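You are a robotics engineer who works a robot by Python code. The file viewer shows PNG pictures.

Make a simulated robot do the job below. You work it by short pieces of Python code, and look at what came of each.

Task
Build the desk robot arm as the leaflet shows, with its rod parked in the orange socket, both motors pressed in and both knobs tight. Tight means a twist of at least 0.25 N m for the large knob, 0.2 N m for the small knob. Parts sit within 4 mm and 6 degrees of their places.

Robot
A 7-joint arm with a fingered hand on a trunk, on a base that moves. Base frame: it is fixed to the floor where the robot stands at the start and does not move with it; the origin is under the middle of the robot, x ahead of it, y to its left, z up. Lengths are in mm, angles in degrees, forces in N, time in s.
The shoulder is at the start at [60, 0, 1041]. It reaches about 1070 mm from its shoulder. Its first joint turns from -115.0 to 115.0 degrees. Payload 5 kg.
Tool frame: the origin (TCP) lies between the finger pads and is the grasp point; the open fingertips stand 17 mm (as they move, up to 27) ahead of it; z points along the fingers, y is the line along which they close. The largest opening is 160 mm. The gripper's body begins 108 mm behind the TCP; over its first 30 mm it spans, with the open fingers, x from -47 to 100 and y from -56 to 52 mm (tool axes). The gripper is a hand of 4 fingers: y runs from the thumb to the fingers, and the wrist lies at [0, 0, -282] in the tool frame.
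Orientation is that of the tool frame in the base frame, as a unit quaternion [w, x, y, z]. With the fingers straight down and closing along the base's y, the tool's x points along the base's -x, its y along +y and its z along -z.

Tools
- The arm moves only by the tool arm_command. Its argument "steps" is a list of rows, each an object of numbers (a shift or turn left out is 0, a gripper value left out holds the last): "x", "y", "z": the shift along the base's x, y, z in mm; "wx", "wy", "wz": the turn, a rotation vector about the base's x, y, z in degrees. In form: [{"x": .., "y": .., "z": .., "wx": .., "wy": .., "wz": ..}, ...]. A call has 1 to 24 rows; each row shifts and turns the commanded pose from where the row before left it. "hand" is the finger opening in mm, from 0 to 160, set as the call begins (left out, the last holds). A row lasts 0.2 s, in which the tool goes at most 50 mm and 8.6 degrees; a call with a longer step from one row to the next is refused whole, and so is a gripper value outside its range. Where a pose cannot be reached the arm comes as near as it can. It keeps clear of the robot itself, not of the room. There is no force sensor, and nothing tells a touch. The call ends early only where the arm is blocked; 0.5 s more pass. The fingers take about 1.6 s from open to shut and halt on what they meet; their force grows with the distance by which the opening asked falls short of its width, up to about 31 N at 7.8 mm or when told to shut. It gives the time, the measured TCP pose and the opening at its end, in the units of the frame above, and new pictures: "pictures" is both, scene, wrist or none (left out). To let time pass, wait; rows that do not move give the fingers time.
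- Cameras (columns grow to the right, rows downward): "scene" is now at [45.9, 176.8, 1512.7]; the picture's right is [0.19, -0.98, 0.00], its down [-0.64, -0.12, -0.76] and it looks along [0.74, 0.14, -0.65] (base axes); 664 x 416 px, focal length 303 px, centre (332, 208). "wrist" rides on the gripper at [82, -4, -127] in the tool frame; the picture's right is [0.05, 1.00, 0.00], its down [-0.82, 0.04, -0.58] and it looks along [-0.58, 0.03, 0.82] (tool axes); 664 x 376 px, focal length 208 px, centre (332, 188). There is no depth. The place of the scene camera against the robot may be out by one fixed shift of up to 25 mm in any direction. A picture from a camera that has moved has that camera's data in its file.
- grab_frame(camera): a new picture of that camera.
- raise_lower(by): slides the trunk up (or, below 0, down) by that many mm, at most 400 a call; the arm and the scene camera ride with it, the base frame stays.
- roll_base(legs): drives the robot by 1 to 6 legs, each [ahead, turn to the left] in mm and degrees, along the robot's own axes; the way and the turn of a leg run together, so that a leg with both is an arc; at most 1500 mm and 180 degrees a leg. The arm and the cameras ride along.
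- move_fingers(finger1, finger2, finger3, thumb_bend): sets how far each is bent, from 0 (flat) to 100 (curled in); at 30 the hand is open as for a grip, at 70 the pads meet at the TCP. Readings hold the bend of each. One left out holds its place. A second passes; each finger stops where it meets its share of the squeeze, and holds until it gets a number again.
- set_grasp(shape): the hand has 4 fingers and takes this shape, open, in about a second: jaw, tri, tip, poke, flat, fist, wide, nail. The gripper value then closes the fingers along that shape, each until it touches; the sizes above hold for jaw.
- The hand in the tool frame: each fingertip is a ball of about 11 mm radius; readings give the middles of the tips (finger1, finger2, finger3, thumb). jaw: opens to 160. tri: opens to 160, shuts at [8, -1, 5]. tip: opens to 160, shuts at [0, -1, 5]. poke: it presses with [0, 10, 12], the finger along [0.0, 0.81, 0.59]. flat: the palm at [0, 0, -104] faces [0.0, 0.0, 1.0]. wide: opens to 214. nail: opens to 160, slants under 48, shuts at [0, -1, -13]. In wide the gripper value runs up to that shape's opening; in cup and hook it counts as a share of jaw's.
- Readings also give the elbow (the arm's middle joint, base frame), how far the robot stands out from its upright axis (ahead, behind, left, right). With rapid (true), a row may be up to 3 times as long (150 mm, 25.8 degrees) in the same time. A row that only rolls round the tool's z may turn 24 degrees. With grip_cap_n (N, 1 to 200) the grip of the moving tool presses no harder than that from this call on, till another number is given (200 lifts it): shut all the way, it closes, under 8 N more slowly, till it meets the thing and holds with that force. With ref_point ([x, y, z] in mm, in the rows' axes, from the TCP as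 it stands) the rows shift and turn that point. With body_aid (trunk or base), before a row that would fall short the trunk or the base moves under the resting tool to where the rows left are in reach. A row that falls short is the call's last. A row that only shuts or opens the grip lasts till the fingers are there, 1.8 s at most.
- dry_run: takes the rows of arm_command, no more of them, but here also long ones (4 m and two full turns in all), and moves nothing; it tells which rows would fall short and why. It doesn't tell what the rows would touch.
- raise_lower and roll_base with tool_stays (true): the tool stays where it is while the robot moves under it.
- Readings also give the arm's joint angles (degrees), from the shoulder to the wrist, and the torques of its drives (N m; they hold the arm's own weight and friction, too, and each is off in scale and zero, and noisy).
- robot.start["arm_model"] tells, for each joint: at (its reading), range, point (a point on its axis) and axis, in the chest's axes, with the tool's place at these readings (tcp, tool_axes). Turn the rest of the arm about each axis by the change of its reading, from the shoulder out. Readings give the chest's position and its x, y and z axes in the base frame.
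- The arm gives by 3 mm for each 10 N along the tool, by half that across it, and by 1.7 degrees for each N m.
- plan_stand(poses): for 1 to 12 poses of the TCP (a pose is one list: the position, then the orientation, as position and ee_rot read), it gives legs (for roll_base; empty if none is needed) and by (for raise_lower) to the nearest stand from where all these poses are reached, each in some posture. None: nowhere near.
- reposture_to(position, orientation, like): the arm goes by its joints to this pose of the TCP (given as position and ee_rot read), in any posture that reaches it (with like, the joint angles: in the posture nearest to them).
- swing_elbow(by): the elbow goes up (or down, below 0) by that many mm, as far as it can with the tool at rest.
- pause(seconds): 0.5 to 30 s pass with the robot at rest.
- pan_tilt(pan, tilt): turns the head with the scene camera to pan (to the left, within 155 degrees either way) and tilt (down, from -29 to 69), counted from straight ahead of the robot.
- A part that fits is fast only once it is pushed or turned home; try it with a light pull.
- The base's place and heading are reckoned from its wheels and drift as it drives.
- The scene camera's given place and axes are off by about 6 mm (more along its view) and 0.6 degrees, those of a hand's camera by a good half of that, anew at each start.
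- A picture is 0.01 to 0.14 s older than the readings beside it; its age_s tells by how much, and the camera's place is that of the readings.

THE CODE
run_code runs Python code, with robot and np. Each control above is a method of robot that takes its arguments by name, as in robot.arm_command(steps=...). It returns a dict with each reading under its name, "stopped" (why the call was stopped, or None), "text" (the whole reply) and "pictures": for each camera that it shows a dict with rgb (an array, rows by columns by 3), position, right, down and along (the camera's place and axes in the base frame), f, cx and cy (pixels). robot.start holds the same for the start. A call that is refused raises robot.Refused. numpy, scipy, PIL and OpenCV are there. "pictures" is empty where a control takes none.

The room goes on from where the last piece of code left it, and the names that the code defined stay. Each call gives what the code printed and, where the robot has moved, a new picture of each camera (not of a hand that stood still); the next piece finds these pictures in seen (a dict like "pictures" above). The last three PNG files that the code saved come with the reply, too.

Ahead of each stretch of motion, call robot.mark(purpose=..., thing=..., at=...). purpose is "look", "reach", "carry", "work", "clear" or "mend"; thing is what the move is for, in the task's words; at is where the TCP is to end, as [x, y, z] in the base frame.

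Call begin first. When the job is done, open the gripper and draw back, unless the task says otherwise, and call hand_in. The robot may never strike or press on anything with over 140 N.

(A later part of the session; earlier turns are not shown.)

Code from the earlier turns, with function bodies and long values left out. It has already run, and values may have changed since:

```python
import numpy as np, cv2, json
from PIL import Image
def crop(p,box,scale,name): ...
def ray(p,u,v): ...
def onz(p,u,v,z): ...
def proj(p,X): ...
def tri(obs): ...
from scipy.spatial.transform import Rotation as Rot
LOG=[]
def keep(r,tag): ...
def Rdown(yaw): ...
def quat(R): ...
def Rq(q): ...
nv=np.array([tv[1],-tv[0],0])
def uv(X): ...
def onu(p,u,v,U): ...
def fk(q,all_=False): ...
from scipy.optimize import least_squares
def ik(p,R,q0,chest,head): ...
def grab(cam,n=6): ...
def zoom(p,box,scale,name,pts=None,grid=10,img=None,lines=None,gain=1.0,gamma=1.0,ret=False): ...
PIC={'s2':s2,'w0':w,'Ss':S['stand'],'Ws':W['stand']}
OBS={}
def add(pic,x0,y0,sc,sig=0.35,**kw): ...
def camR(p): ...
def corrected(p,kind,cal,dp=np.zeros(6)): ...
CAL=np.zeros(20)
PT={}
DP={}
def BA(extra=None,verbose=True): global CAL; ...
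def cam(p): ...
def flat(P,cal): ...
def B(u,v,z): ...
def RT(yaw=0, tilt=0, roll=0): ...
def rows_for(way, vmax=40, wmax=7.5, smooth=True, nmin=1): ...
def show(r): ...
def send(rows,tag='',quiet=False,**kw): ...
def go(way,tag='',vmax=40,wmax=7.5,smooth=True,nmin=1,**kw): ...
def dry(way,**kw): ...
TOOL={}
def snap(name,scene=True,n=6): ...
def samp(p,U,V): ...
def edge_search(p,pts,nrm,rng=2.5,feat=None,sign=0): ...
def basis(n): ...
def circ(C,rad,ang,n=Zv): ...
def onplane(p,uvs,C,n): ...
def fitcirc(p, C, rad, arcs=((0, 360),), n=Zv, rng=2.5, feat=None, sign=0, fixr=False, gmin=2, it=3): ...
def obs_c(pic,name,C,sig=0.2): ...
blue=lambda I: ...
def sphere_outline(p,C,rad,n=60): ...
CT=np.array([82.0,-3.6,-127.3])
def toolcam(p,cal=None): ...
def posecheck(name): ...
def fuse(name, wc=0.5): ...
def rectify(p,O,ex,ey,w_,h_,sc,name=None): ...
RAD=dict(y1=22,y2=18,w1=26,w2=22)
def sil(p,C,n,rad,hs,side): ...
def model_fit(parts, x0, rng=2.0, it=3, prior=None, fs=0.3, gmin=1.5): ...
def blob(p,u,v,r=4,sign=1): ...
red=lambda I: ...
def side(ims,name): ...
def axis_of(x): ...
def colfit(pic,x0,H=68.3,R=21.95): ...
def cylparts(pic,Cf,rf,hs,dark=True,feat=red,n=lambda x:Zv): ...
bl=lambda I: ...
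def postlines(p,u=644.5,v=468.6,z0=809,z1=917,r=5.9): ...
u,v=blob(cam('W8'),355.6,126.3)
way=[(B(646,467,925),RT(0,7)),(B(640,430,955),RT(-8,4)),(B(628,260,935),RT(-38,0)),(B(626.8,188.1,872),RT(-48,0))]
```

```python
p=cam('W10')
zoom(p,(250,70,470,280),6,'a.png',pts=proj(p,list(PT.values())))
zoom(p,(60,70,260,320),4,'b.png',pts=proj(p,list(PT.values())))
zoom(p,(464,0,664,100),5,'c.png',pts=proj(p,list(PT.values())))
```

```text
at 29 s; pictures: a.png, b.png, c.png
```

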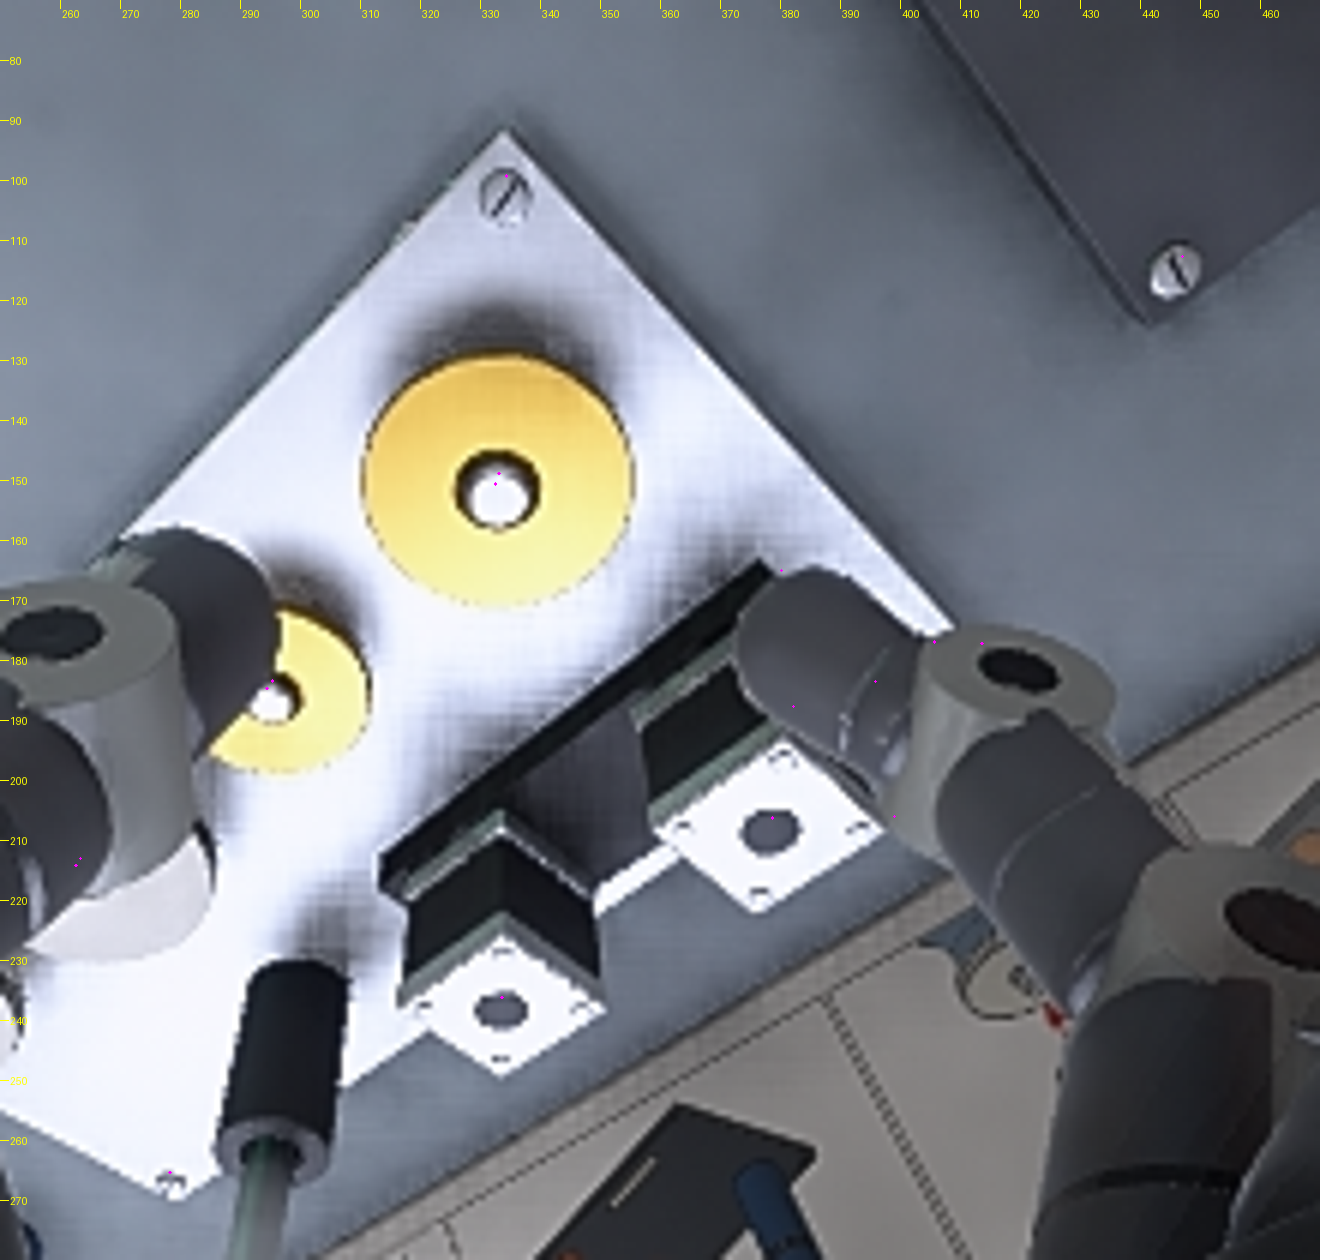

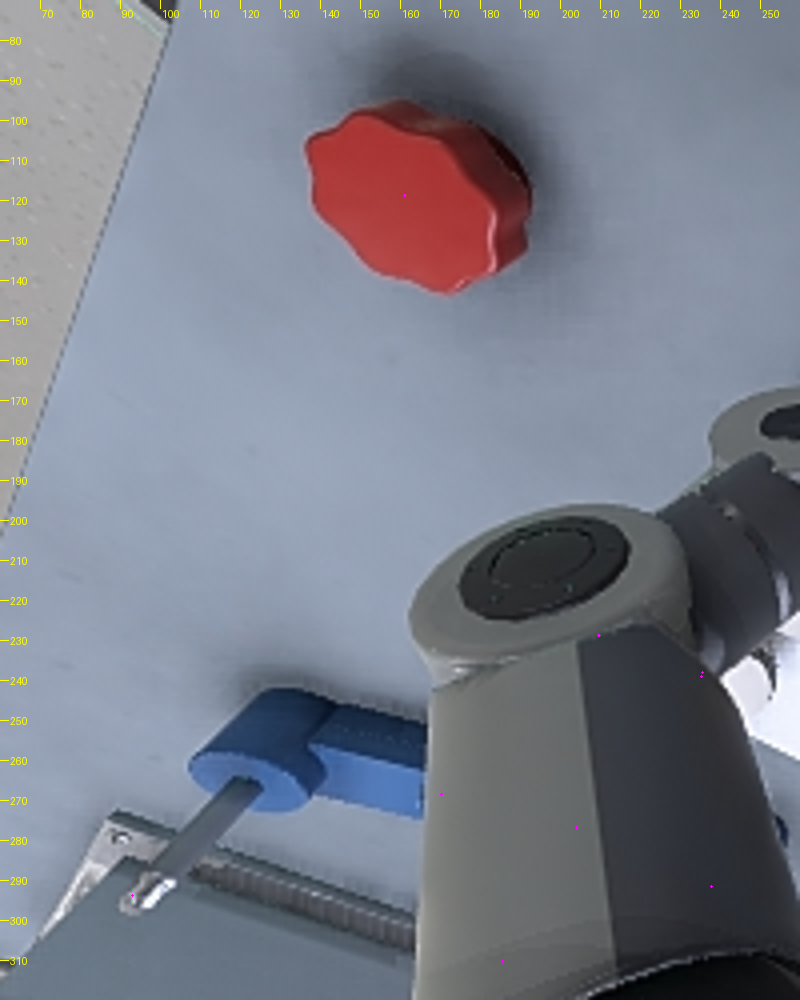

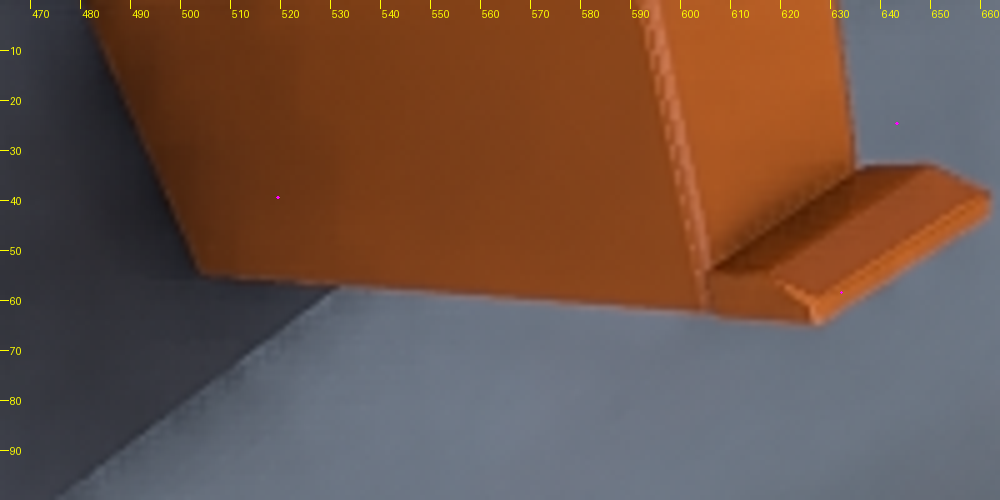

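```python
add('W10',250,70,6,sig=.3,tFL=(506,196),bBR=(1176,272),m1=(770,832),m2=(501,1010),tBR=(171,1184),m1BL=(888,830))
add('W10',464,0,5,sig=.6,rBR=(820,325),rBL=(990,212),rfB=(857,168))
add('W10',60,70,4,sig=.6,red=(400,203))
p=cam('W10')
C,rd,rms,E=fitcirc(p,onz(p,333,151.5,816),22);obs_c('W10','y1c',C,.2);print(uv(C),rd,rms)
C,rd,rms,E=fitcirc(p,onz(p,295.3,186,816),18,arcs=((-20,170),),fixr=True);print(uv(C),rd,rms)
del OBS[('w0','pin')]
BA(flat,verbose=False)
print(np.round(CAL,2));print({k:np.round(v,2) for k,v in DP.items()})
for k in ('y1c','y2c','tFL','tC','m1','m2','red','bBR','rfB','rfF','sock','uh','pin'): print(k,uv(PT[k]))
e={k:np.round(proj(cam('W10'),PT[k])[0]-o[:2],1) for (pp,k),o in OBS.items() if pp=='W10'};print(e)
q=toolcam(PIC['W10'])
zoom(q,(230,130,450,240),6,'a.png',lines=[sphere_outline(q,t,rr) for t,rr in zip(TOOL['10']['tips'],(11,11,11,13))],gamma=.8)
```

```text
[628.9 185.8 816. ] 22.203952560912068 0.3758027637509081
[628.8 128.4 816. ] 18 0.27707915289577745
[-5.490e+00  1.150e+00  6.620e+00 -1.000e-02 -1.800e-01  4.000e-01
 -2.910e+00 -1.540e+00 -3.070e+00  3.000e-02 -2.900e-01 -3.000e-02
 -1.760e+00 -1.010e+00 -4.000e-02 -2.330e+00  7.070e+00  1.165e+01
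  0.000e+00  0.000e+00]
{'Ss': array([ 0.14,  0.05, -0.03,  0.  , -0.03,  0.  ]), 'Ws': array([ 0.05, -0.11,  0.2 ,  0.02, -0.  , -0.02]), 's2': array([-0.15,  0.02,  0.04,  0.01,  0.03, -0.  ]), 'w0': array([ 0.14, -0.02,  0.06, -0.  , -0.03, -0.01]), 'W1': array([-0.5 , -0.05, -0.21, -0.01,  0.04, -0.01]), 'W2': array([ 0.38, -0.14,  0.04, -0.  , -0.02,  0.01]), 'W4': array([ 0.01,  0.2 ,  0.03,  0.01, -0.  ,  0.02]), 'W5': array([ 0.15,  0.21, -0.31,  0.01, -0.01,  0.03]), 'W6': array([-0.03, -0.05, -0.09,  0.01,  0.  ,  0.03]), 'W8': array([-0.12,  0.02,  0.02, -0.02,  0.01,  0.01]), 'W9': array([-0.01, -0.15,  0.48, -0.03, -0.02, -0.07]), 'W10': array([-0.09,  0.05, -0.18,  0.02,  0.03, -0.01])}
y1c [625.6 185.  816.3]
y2c [625.1 128.3 816.2]
tFL [596.4 215.8 804.2]
tC [718.6 220.1 802.2]
m1 [687.3 184.6 849.1]
m2 [686.5 124.7 849. ]
red [498.4 102.8 822.5]
bBR [674.5 279.8 810.1]
rfB [659.  345.5 883. ]
rfF [624.6 346.3 883.3]
sock [527.3 306.1 834. ]
uh [688.1 -90.6 826.8]
pin [ 536.4 -141.4  868.7]
{'tFL': array([-0.1, -0. ]), 'bBR': array([0. , 0.2]), 'm1': array([ 0., -0.]), 'm2': array([ 0. , -0.1]), 'tBR': array([-0. , -0.4]), 'm1BL': array([0.1, 0.1]), 'rBR': array([-0.1, -0. ]), 'rBL': array([0. , 0.1]), 'rfB': array([0.1, 0.1]), 'red': array([-0. ,  0.5]), 'y1c': array([-0. , -0.1])}
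at 29 s; pictures: a.png
```

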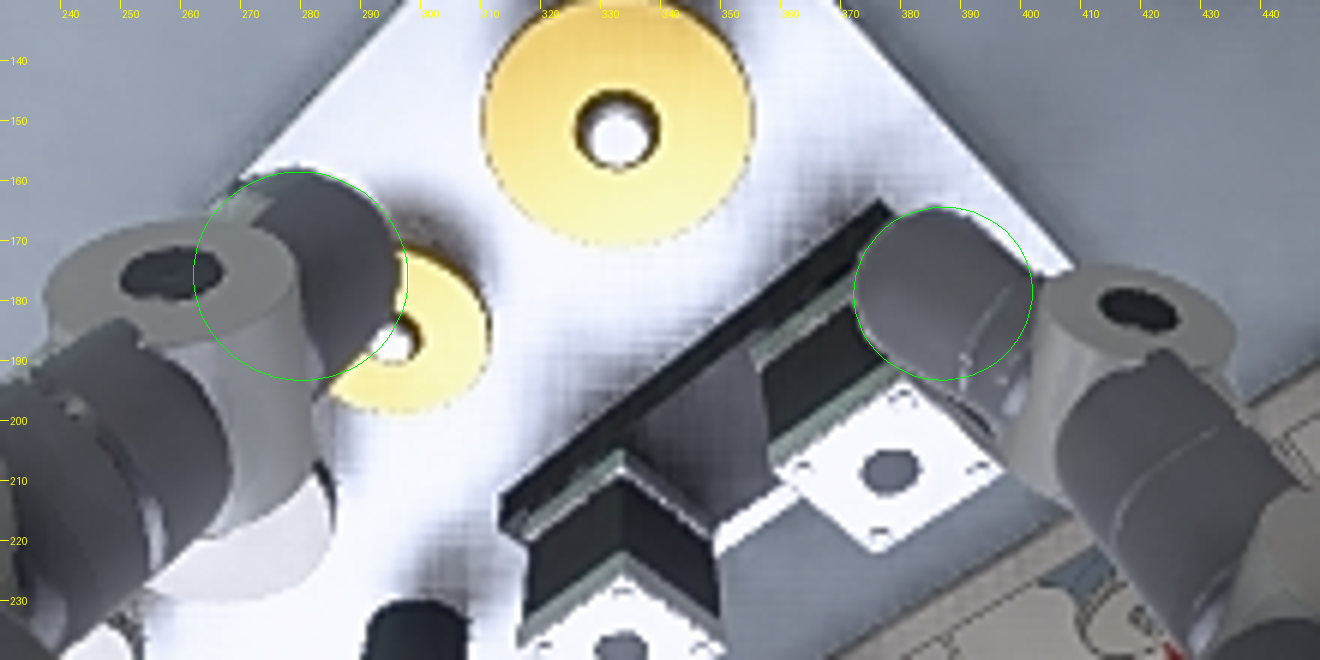

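```python
r=go([(B(626.8,185.4,845),None),(B(626.8,185.4,820.3),None)],'at y1',vmax=18)
snap('11');fuse('11');posecheck('11')
p=cam('W11');T=TOOL['11']
C,rd,rms,E=fitcirc(p,PT['y1c'],22,arcs=((-10,15),(70,195),(250,350)));print(uv(C),rd,rms,'tool',T['fR'].inv().apply(C-T['fp']))
zoom(p,(230,110,450,250),6,'a.png',pts=E,gamma=.8)
```

```text
t 30.4 uvz [626.2 185.7 824.2] err [-0.6  0.3  3.9] rot err [ 0.07 -0.25  0.12] open 58.3 stopped None
  q [-5.1, 29.5, 29.9, 111.7, -34.3, 51.1, -8.7] tau [0.57, -17.78, 2.32, -5.08, -0.13, -0.22, 0.08] chest z 1042.1
  tips [[30.0, 123.5, -15.7], [0.6, 38.9, 5.8], [-30.5, 125.5, -15.6], [0.0, -42.0, 4.2]] [2.0, 56.0, 1.0, 55.0]
cam-derived [626.5 185.8 821.7] reading [626.2 185.7 824.2] cmd [626.8 185.4 820.3] | rot vs cmd: cam [ 0.13 -0.21  0.04] reading [ 0.07 -0.25  0.12]
[623.5 185.4 816.3] 21.46867140425325 0.40314200031465747 tool [ 1.76904289 -2.55086549  5.44563293]
at 30 s; pictures: scene, wrist, a.png
```

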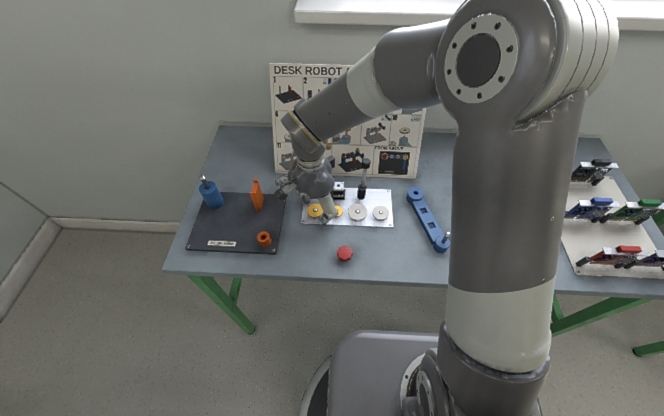

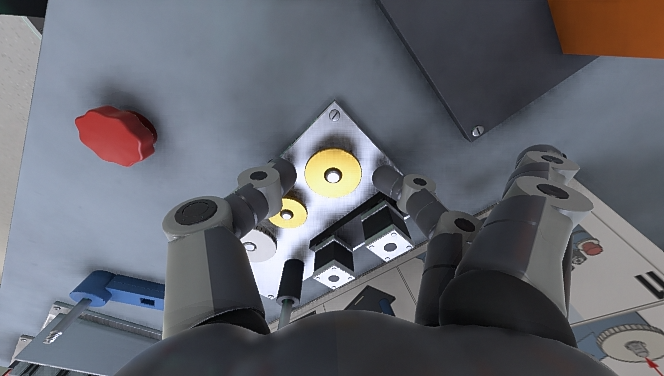

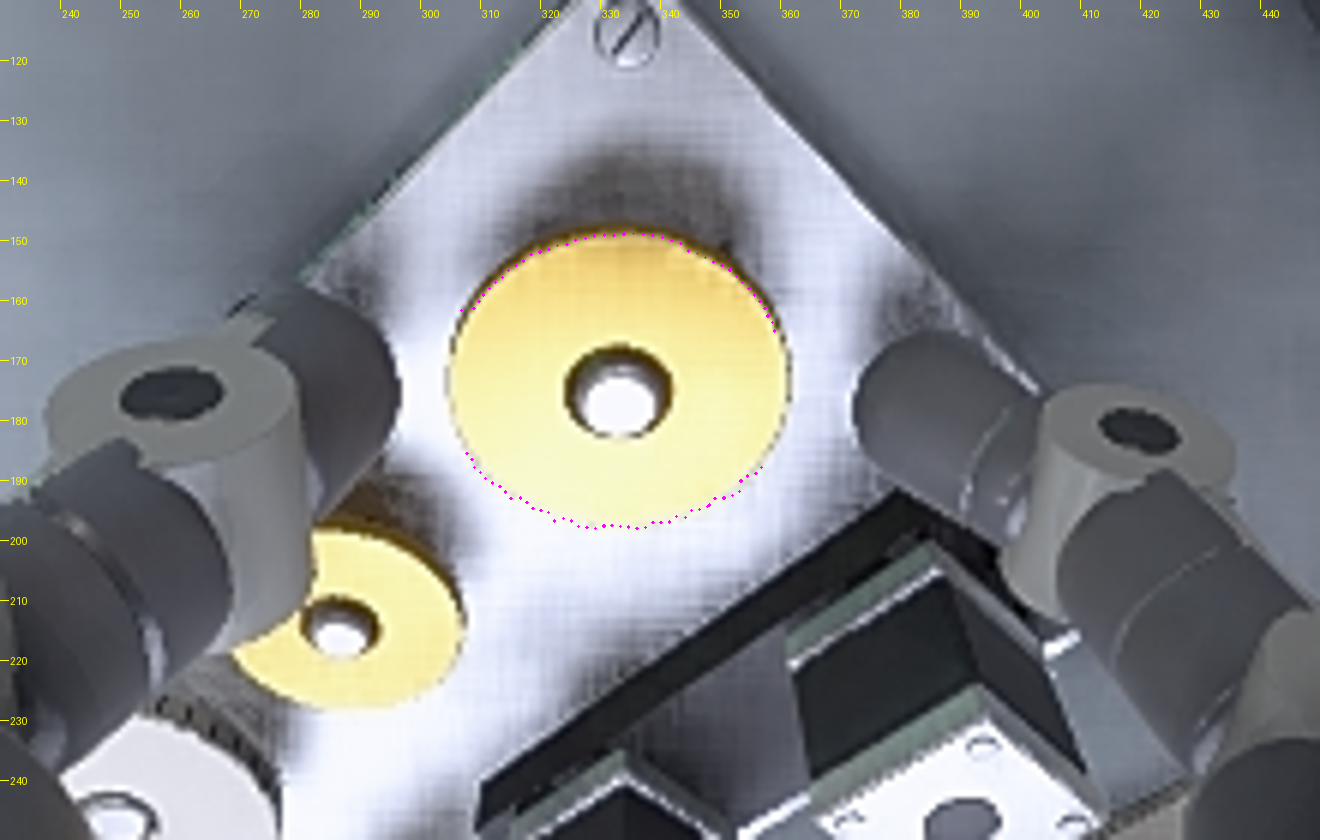

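```python
p=cam('W11')
zoom(p,(230,90,500,310),5,'a.png',pts=proj(p,list(PT.values())),gamma=1.0)
zoom(cam('S11'),(265,150,365,235),12,'b.png',gamma=.8)
for d in LOG[-6:]: print(d['tag'],d['joint torques'],d['joint angles'],uv(np.array(d['position'])),d['chest position'])
```

```text
over post [-0.84, -28.9, 4.55, -11.23, -0.18, -0.4, 0.1] [-33.0, 42.0, 35.3, 65.9, -58.0, 88.1, -48.1] [643.  466.7 988.9] [143.0, -0.2, 1040.6]
col on tip [0.07, -29.99, 4.93, -10.35, -0.22, -0.5, 0.11] [-32.6, 43.4, 35.1, 68.6, -57.4, 83.5, -44.9] [645.4 466.3 955.5] [143.0, -0.1, 1040.6]
col down [-0.27, -30.06, 6.25, -10.01, -0.09, -0.69, 0.16] [-31.8, 48.6, 34.9, 74.0, -58.3, 72.8, -36.8] [648.1 467.6 865.8] [143.0, -0.3, 1040.6]
release col [0.03, -29.71, 5.51, -9.75, -0.21, -0.4, 0.11] [-31.8, 48.6, 34.9, 74.1, -58.3, 72.7, -36.7] [647.8 467.8 865.4] [143.0, -0.2, 1040.6]
over y1 [-0.33, -20.9, 2.44, -9.19, -0.09, -0.01, 0.07] [-3.1, 24.8, 32.4, 110.3, -32.6, 57.8, -13.3] [624.2 188.1 873.1] [144.1, 0.2, 1041.9]
at y1 [0.57, -17.78, 2.32, -5.08, -0.13, -0.22, 0.08] [-5.1, 29.5, 29.9, 111.7, -34.3, 51.1, -8.7] [626.2 185.7 824.2] [143.9, -0.2, 1042.1]
at 30 s; pictures: a.png, b.png
```

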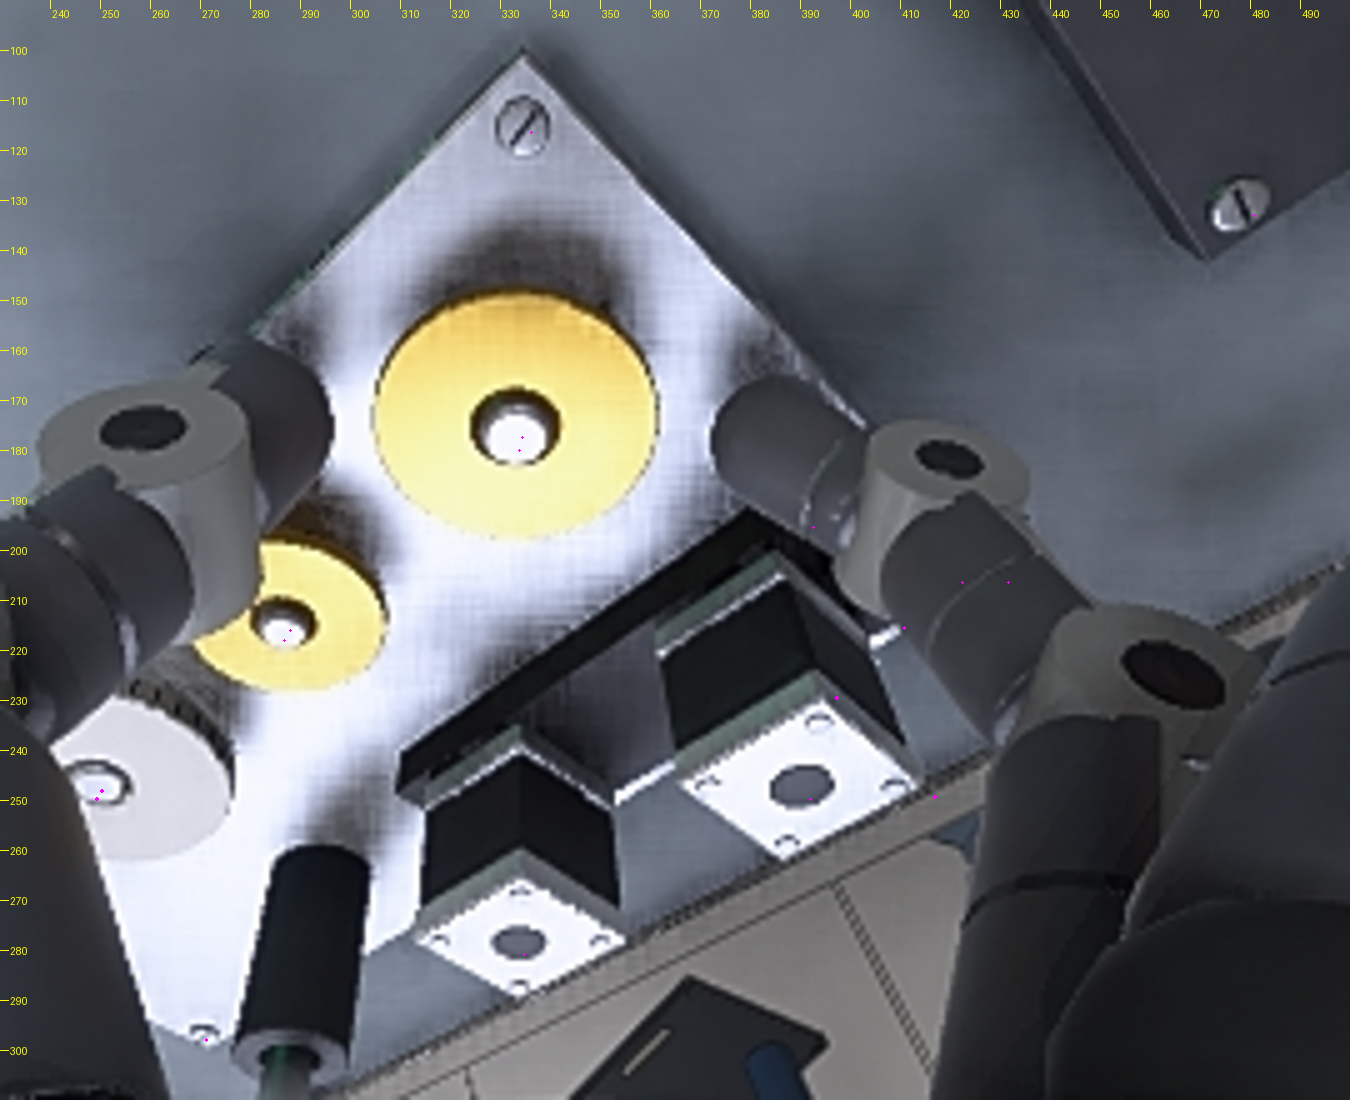

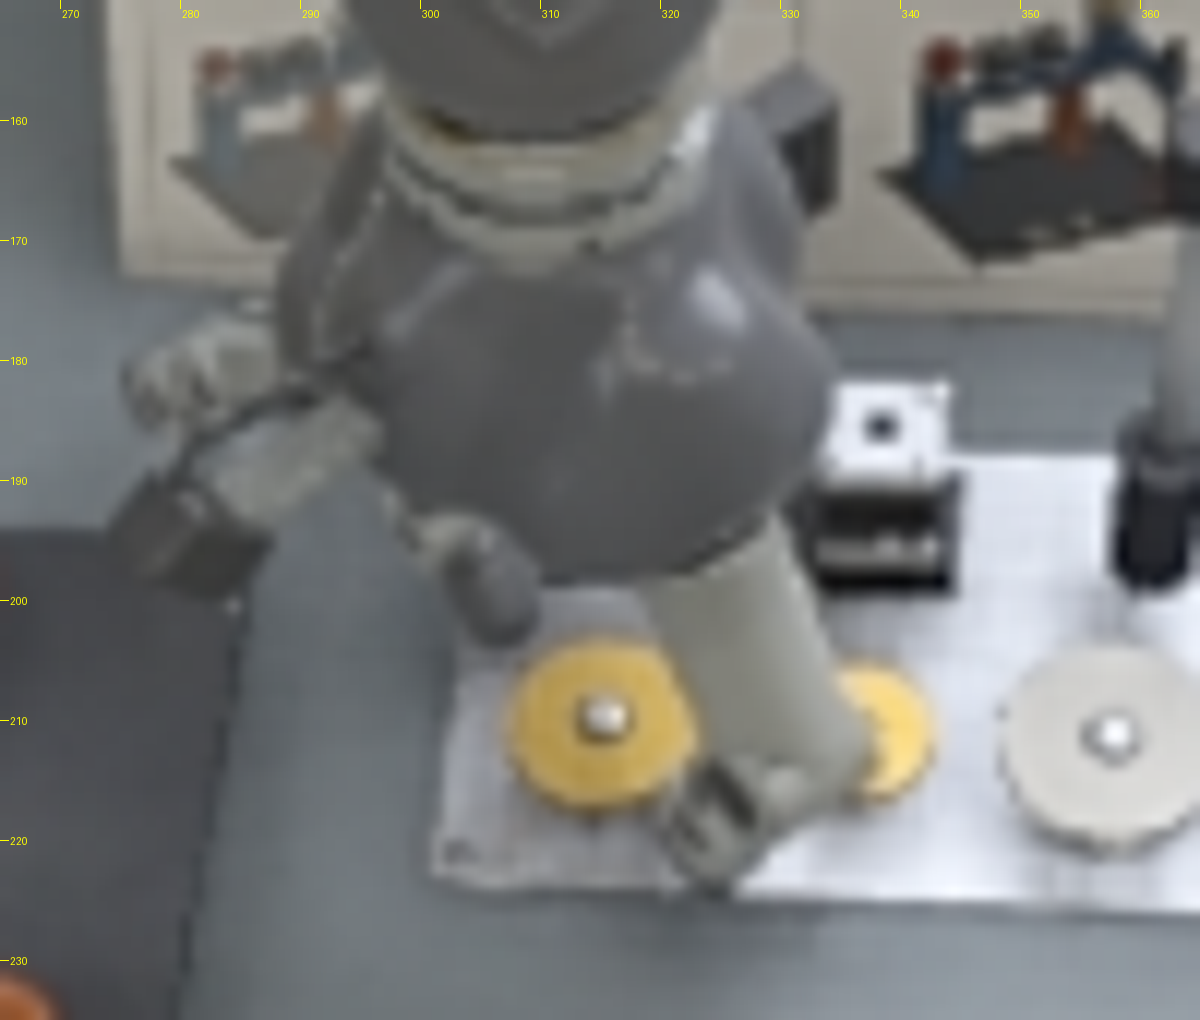

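```python
def pnp(name,obs,rotsig=0.1,possig=5,verbose=True):
    p0=corrected(PIC['W'+name],('w',0),CAL);T=TOOL[name]
    X=np.array([PT[k] if isinstance(k,str) else k for k,_,_ in obs]);U=np.array([[u,v] for _,u,v in obs])
    def f(d): return np.r_[((proj(corrected(PIC['W'+name],('w',0),CAL,d),X)-U)/0.3).ravel(),d[:3]/possig,d[3:]/rotsig]
    rr=least_squares(f,np.zeros(6),loss='soft_l1');d=rr.x;DP['W'+name]=d
    Rn=Rot.from_rotvec(np.radians(d[3:]))*T['fR'];Pn=np.array(PIC['W'+name]['position'])+d[:3]-Rn.apply(CT)
    T['P']=Pn;T['Rr']=Rn
    if verbose: print('pnp',name,'tcp',uv(Pn),'cmd',uv(T['cp']),'drot',np.round(d[3:],2),'res px',np.round(rr.fun[:-6]*.3,1))
    return Pn,Rn
z_=lambda k,X,Y,x0=230,y0=90,sc=5:(k,x0+X/sc,y0+Y/sc)
C,rd,rms,E=fitcirc(cam('W11'),PT['y1c'],22,arcs=((-10,15),(70,195),(250,350)));uu,vv=proj(cam('W11'),C)[0]
Pn,Rn=pnp('11',[z_('tFL',523,127),z_('bBR',1241,206),z_('m1',802,787),z_('m2',519,942),z_('tBR',204,1035),z_('m1BL',921,784),('y1c',uu,vv)])
print('washer in tool',Rn.inv().apply(PT['y1c']-Pn))
p=cam('W11')
print('tray corner',uv(tri([(p,334.6,99.4),(cam('W10'),334.2,91.5),(cam('W8'),101.3,34.2),(cam('W6'),187.8,37.8)])[0]))
```

```text
pnp 11 tcp [627.7 186.3 823.6] cmd [626.8 185.4 820.3] drot [ 0.04  0.02 -0.04] res px [ 0.  -0.5 -0.2  0.1 -0.2  0.  -0.1  0.2  0.  -0.4  0.8  0.1  0.1  0.1]
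washer in tool [ 0.49998007 -2.39785702  7.37399518]
tray corner [589.9 222.2 801.7]
at 30 s; pictures: none, as the robot has not moved
```

```python
r=go([(B(626.5,184.9,822.8),None)],'ease',quiet=True)
r=send([dict(x=0)],'grip y1',hand=0,grip_cap_n=12)
snap('12',scene=False);fuse('12')
robot.mark(purpose='carry',thing='large brass washer',at=list(B(643.5,466,890)))
r=go([(B(626.5,184.9,838),None),(B(626.5,185,862),None)],'lift y1',vmax=10)
snap('13');fuse('13');posecheck('13')
a=zoom(cam('W12'),(260,130,410,220),6,'',gamma=1,ret=True);b=zoom(cam('W13'),(260,130,410,220),6,'',gamma=1,ret=True)
def stack(ims,name):
    im=Image.new('RGB',(max(i.width for i in ims),sum(i.height for i in ims)));yy=0
    for i in ims: im.paste(i,(0,yy));yy+=i.height
    im.save(name)
stack([a,b],'a.png')
```

```text
t 31.7 uvz [624.8 186.1 823.7] err [-1.7  1.2  0.9] rot err [ 0.31 -0.18  0.01] open 46.3 stopped None
  q [-5.0, 29.3, 30.0, 111.9, -34.2, 51.0, -8.7] tau [-0.31, -19.23, 2.63, -7.46, -0.07, -0.36, 0.04] chest z 1041.9
  tips [[30.0, 123.5, -15.7], [0.4, 33.0, 6.1], [-30.5, 125.5, -15.6], [0.7, -35.6, 4.2]] [2.0, 59.0, 1.0, 58.0]
t 33.2 uvz [625.6 186.2 863.1] err [-0.9  1.2  1.1] rot err [ 0.2  -0.16  0.01] open 39.1 stopped None
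  q [-3.5, 25.5, 31.5, 110.7, -32.7, 56.4, -12.9] tau [-0.4, -20.28, 2.4, -9.21, -0.09, -0.17, 0.09] chest z 1041.9
  tips [[29.8, 99.9, 1.8], [0.6, 27.8, 6.0], [-30.2, 99.3, 2.0], [0.7, -31.4, 3.9]] [22.0, 61.0, 22.0, 60.0]
cam-derived [626.1 185.5 862.5] reading [625.6 186.2 863.1] cmd [626.5 185.  862. ] | rot vs cmd: cam [ 0.19 -0.22 -0.02] reading [ 0.2  -0.16  0.01]
at 33 s; pictures: scene, wrist, a.png
```

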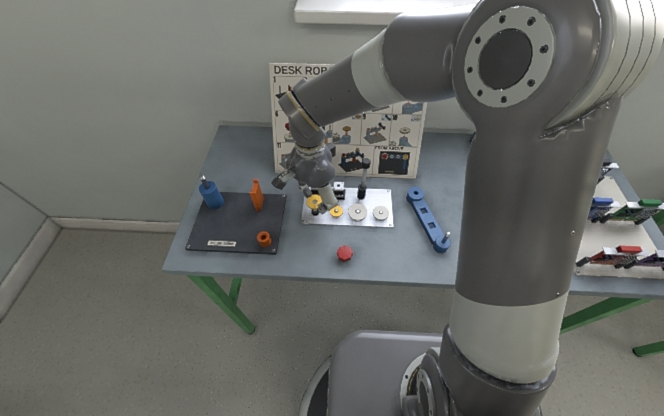

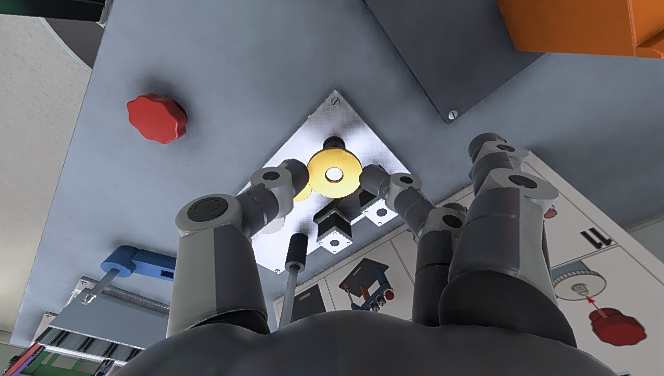

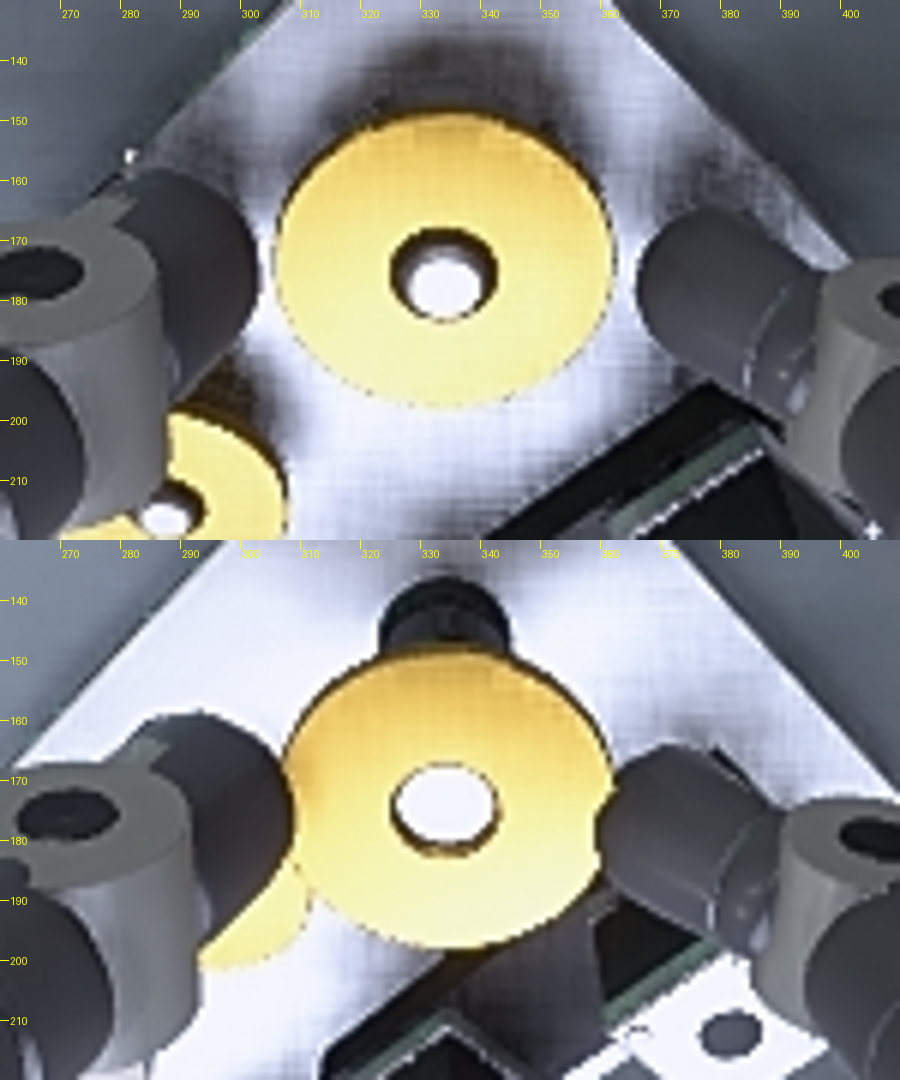

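```python
yel=lambda I:(I[...,0]+I[...,1])/2-I[...,2]
def tool_axis(x): a=np.array([x[3],x[4],1.]);return a/np.linalg.norm(a)
def tcirc(C,rad,ang,n):
    a=np.array([1.,0,0]);a=a-n*(a@n);a/=np.linalg.norm(a);b=np.cross(n,a);t=np.radians(ang);return np.array(C)+rad*(np.outer(np.cos(t),a)+np.outer(np.sin(t),b))
def discfit(name,x0,R,rh,arcs=((-55,55),(125,235)),feat=None,th=0,holearc=(-80,80),rng=2,out=None,prior=None):
    q=toolcam(PIC['W'+name]);parts=[]
    for a,b in arcs: parts.append((q,lambda x,a=a,b=b:tcirc(x[:3],R,np.arange(a,b,2.5),tool_axis(x)),dict(feat=feat)))
    if rh: parts.append((q,lambda x:tcirc(x[:3],rh,np.arange(*holearc,6.),tool_axis(x)),dict(feat=feat)))
    x,rms,E=model_fit(parts,x0,rng=rng,prior=prior)
    print(name,'top centre (tool)',np.round(x[:3],2),'tilt deg (x,y)',np.round(np.degrees(x[3:5]),2),'rms',round(rms,2))
    if out: return x,zoom(q,(280,135,390,215),8,'',pts=np.vstack(E),ret=True,lines=[proj(q,tcirc(x[:3],rh,np.arange(0,361,10),tool_axis(x)))] if rh else None)
    return x
x11,a=discfit('11',[0.5,-2.4,7.4,0,0],21.9,6.6,feat=red,out=1,holearc=(0,360))
x13,b=discfit('13',[0.5,-1.4,7.4,0,0],21.9,6.6,feat=red,out=1,holearc=(100,260))
stack([a,b],'a.png')
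parts=cylparts('W5',lambda x:B(x[0],x[1],0),lambda x:x[2],np.arange(815,865,1.),feat=bl)+cylparts('W6',lambda x:B(x[0],x[1],0),lambda x:x[2],np.arange(815,915,1.),feat=bl)
x,rms,E=model_fit(parts,[643.3,465.6,5.6],rng=1.5);print('post',x,rms)
x,rms,E=colfit('W9',[643.3,466,878.4,0,0]);print('col',np.round(x,2),rms)
X,e=tri([(cam('W6'),385.3,135.2),(cam('W9'),335.3,251.3)]);print('post tip',uv(X),e)
p=cam('W9')
for nm,vv in (('shoulder near edge',230.2),):
    o,d=ray(p,335.2,vv);t=(uv(X)[0]-6-o@nv)/(d@nv);print(nm,uv(o+t*d))
```

```text
11 top centre (tool) [-1.35 -2.29 11.28] tilt deg (x,y) [-1.56  0.11] rms 0.39
13 top centre (tool) [ 4.64 -1.76  0.67] tilt deg (x,y) [ 4.1  -0.34] rms 0.34
post [644.69275024 466.55381687   5.49089228] 0.3667589031169001
col [ 6.4311e+02  4.6577e+02  8.7891e+02 -1.0000e-02  0.0000e+00] 0.17630658846348837
post tip [642.7 464.9 925. ] [array([0.4, 0.1]), array([-0.7, -0.3])]
shoulder near edge [636.7 465.1 916. ]
at 33 s; pictures: a.png
```

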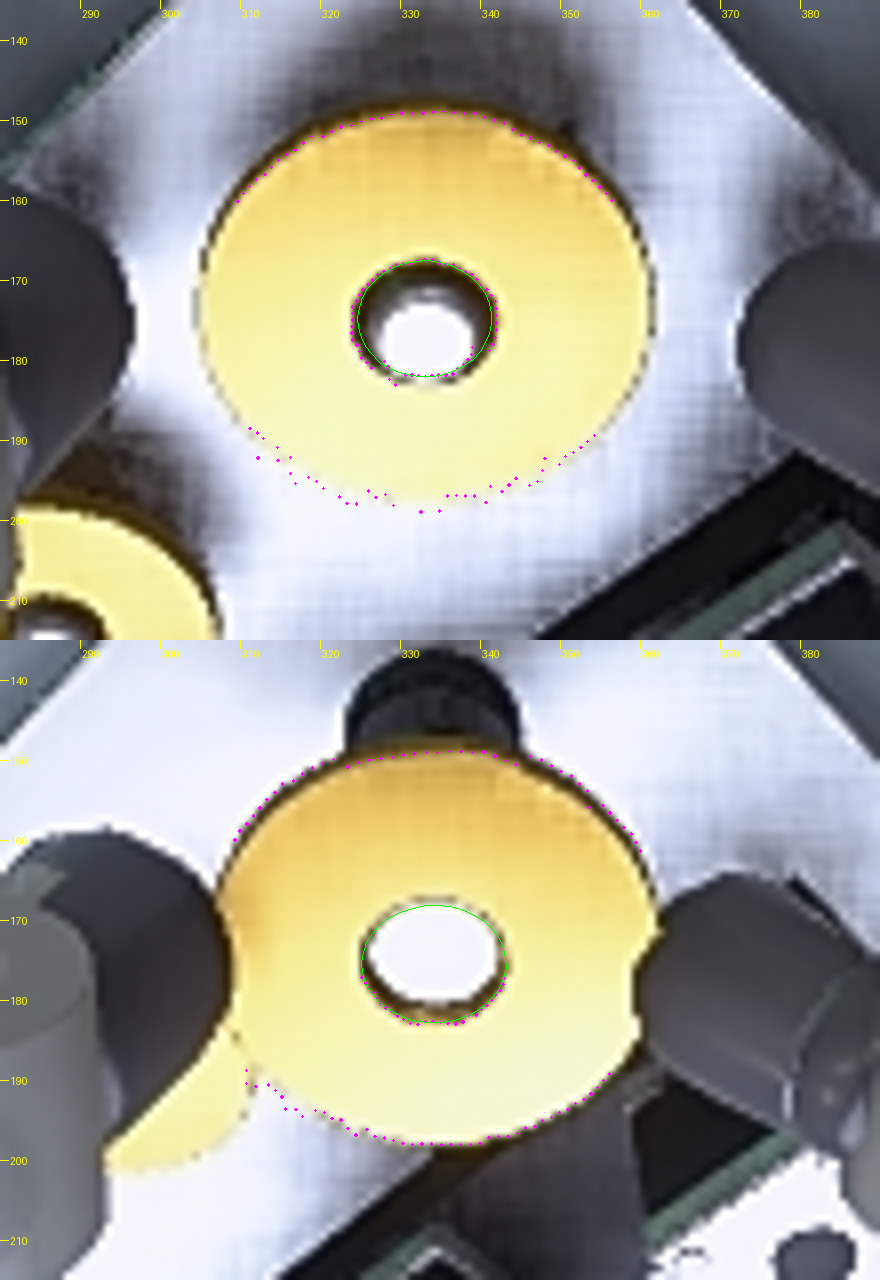

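```python
PT['colS']=B(643.1,465.7,878.7);PT['tip']=B(643,465.4,925)
r=go([(B(630,230,935),None),(B(642,420,975),None),(B(644.5,466,950),None)],'y1 over post')
snap('14');fuse('14');posecheck('14')
p=cam('W14');T=TOOL['14']
C,rd,rms,E=fitcirc(p,PT['colS'],22,arcs=((60,210),),feat=blue,fixr=True);print('column top',uv(C),rd,rms,'tool',T['fR'].inv().apply(C-T['fp']))
zoom(p,(270,95,400,215),9,'a.png',pts=E,gamma=.9,lines=[proj(p,circ(PT['colS'],22,np.arange(0,361,10))),proj(p,circ(PT['tip'],4,np.arange(0,361,10)))])
```

```text
t 35.7 uvz [644.7 465.8 950.4] err [ 0.2 -0.2  0.4] rot err [-0.16 -0.2   0.01] open 21.4 stopped None
  q [-35.2, 47.9, 29.3, 58.4, -50.1, 93.9, -10.1] tau [0.22, -30.37, 4.31, -10.41, 0.01, -0.17, 0.04] chest z 1040.4
  tips [[29.9, 103.8, 0.3], [-0.1, 11.6, 3.1], [-29.5, 102.1, 0.6], [0.4, -19.5, 2.3]] [20.0, 71.0, 20.0, 64.0]
cam-derived [644.5 465.8 950.4] reading [644.7 465.8 950.4] cmd [644.5 466.  950. ] | rot vs cmd: cam [-0.07 -0.21 -0.05] reading [-0.16 -0.2   0.01]
column top [642.1 465.1 878.7] 22 0.15472882578491073 tool [ 1.43287455 -2.26274531 71.69325825]
at 36 s; pictures: scene, wrist, a.png
```

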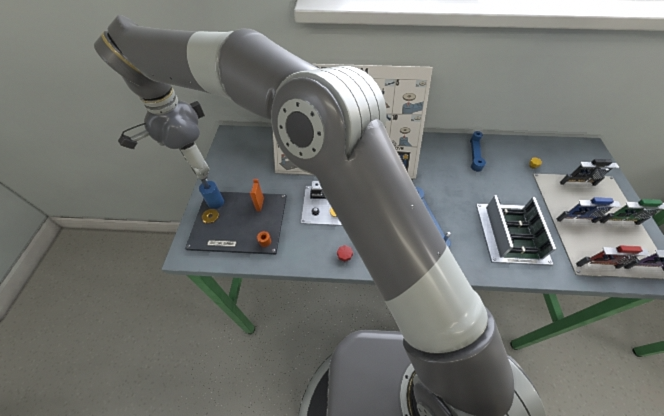

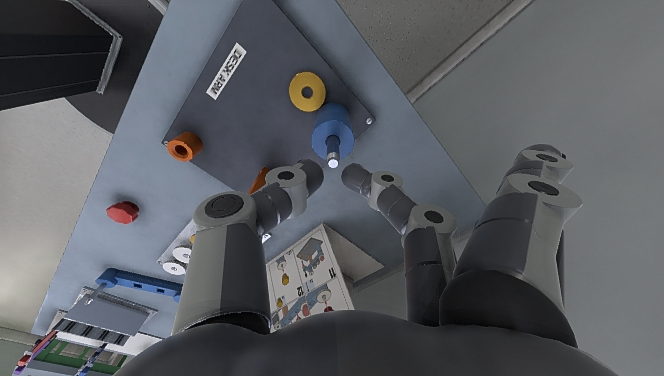

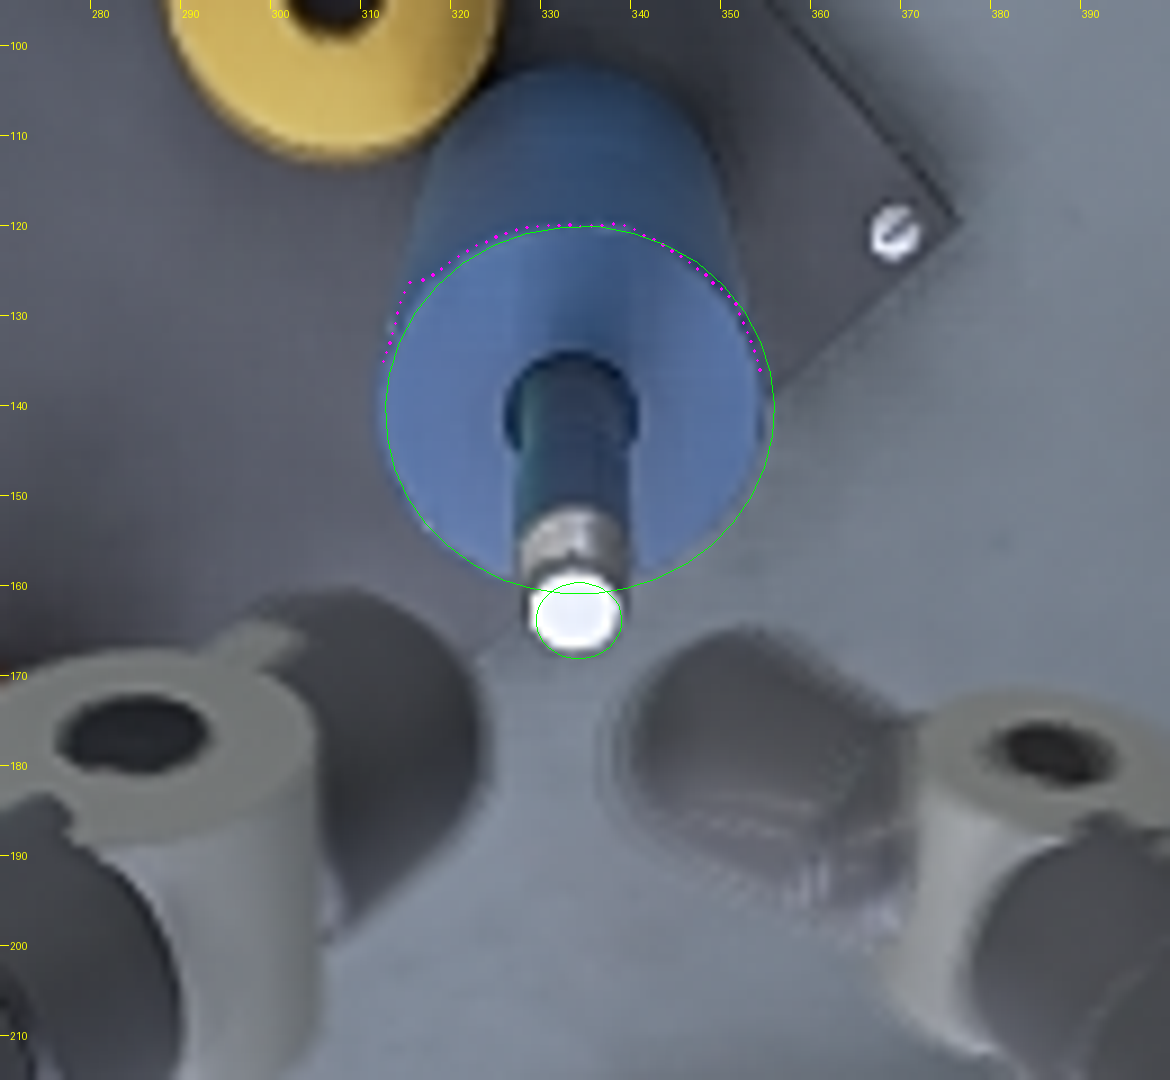

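```python
snap('15');fuse('15')
p=cam('W15');print(p['sd'])
zoom(p,(260,50,400,200),7,'a.png',gamma=.9)
zoom(cam('S15'),(180,165,300,260),10,'b.png')
C,rd,rms,E=fitcirc(p,onz(p,307,92,812.5),22,feat=yel,rng=4);print(uv(C),rd,rms)
```

```text
2.0388235723989228
[596.6 467.2 812.5] 21.848736666697853 0.010230948787066294
at 36 s; pictures: a.png, b.png
```

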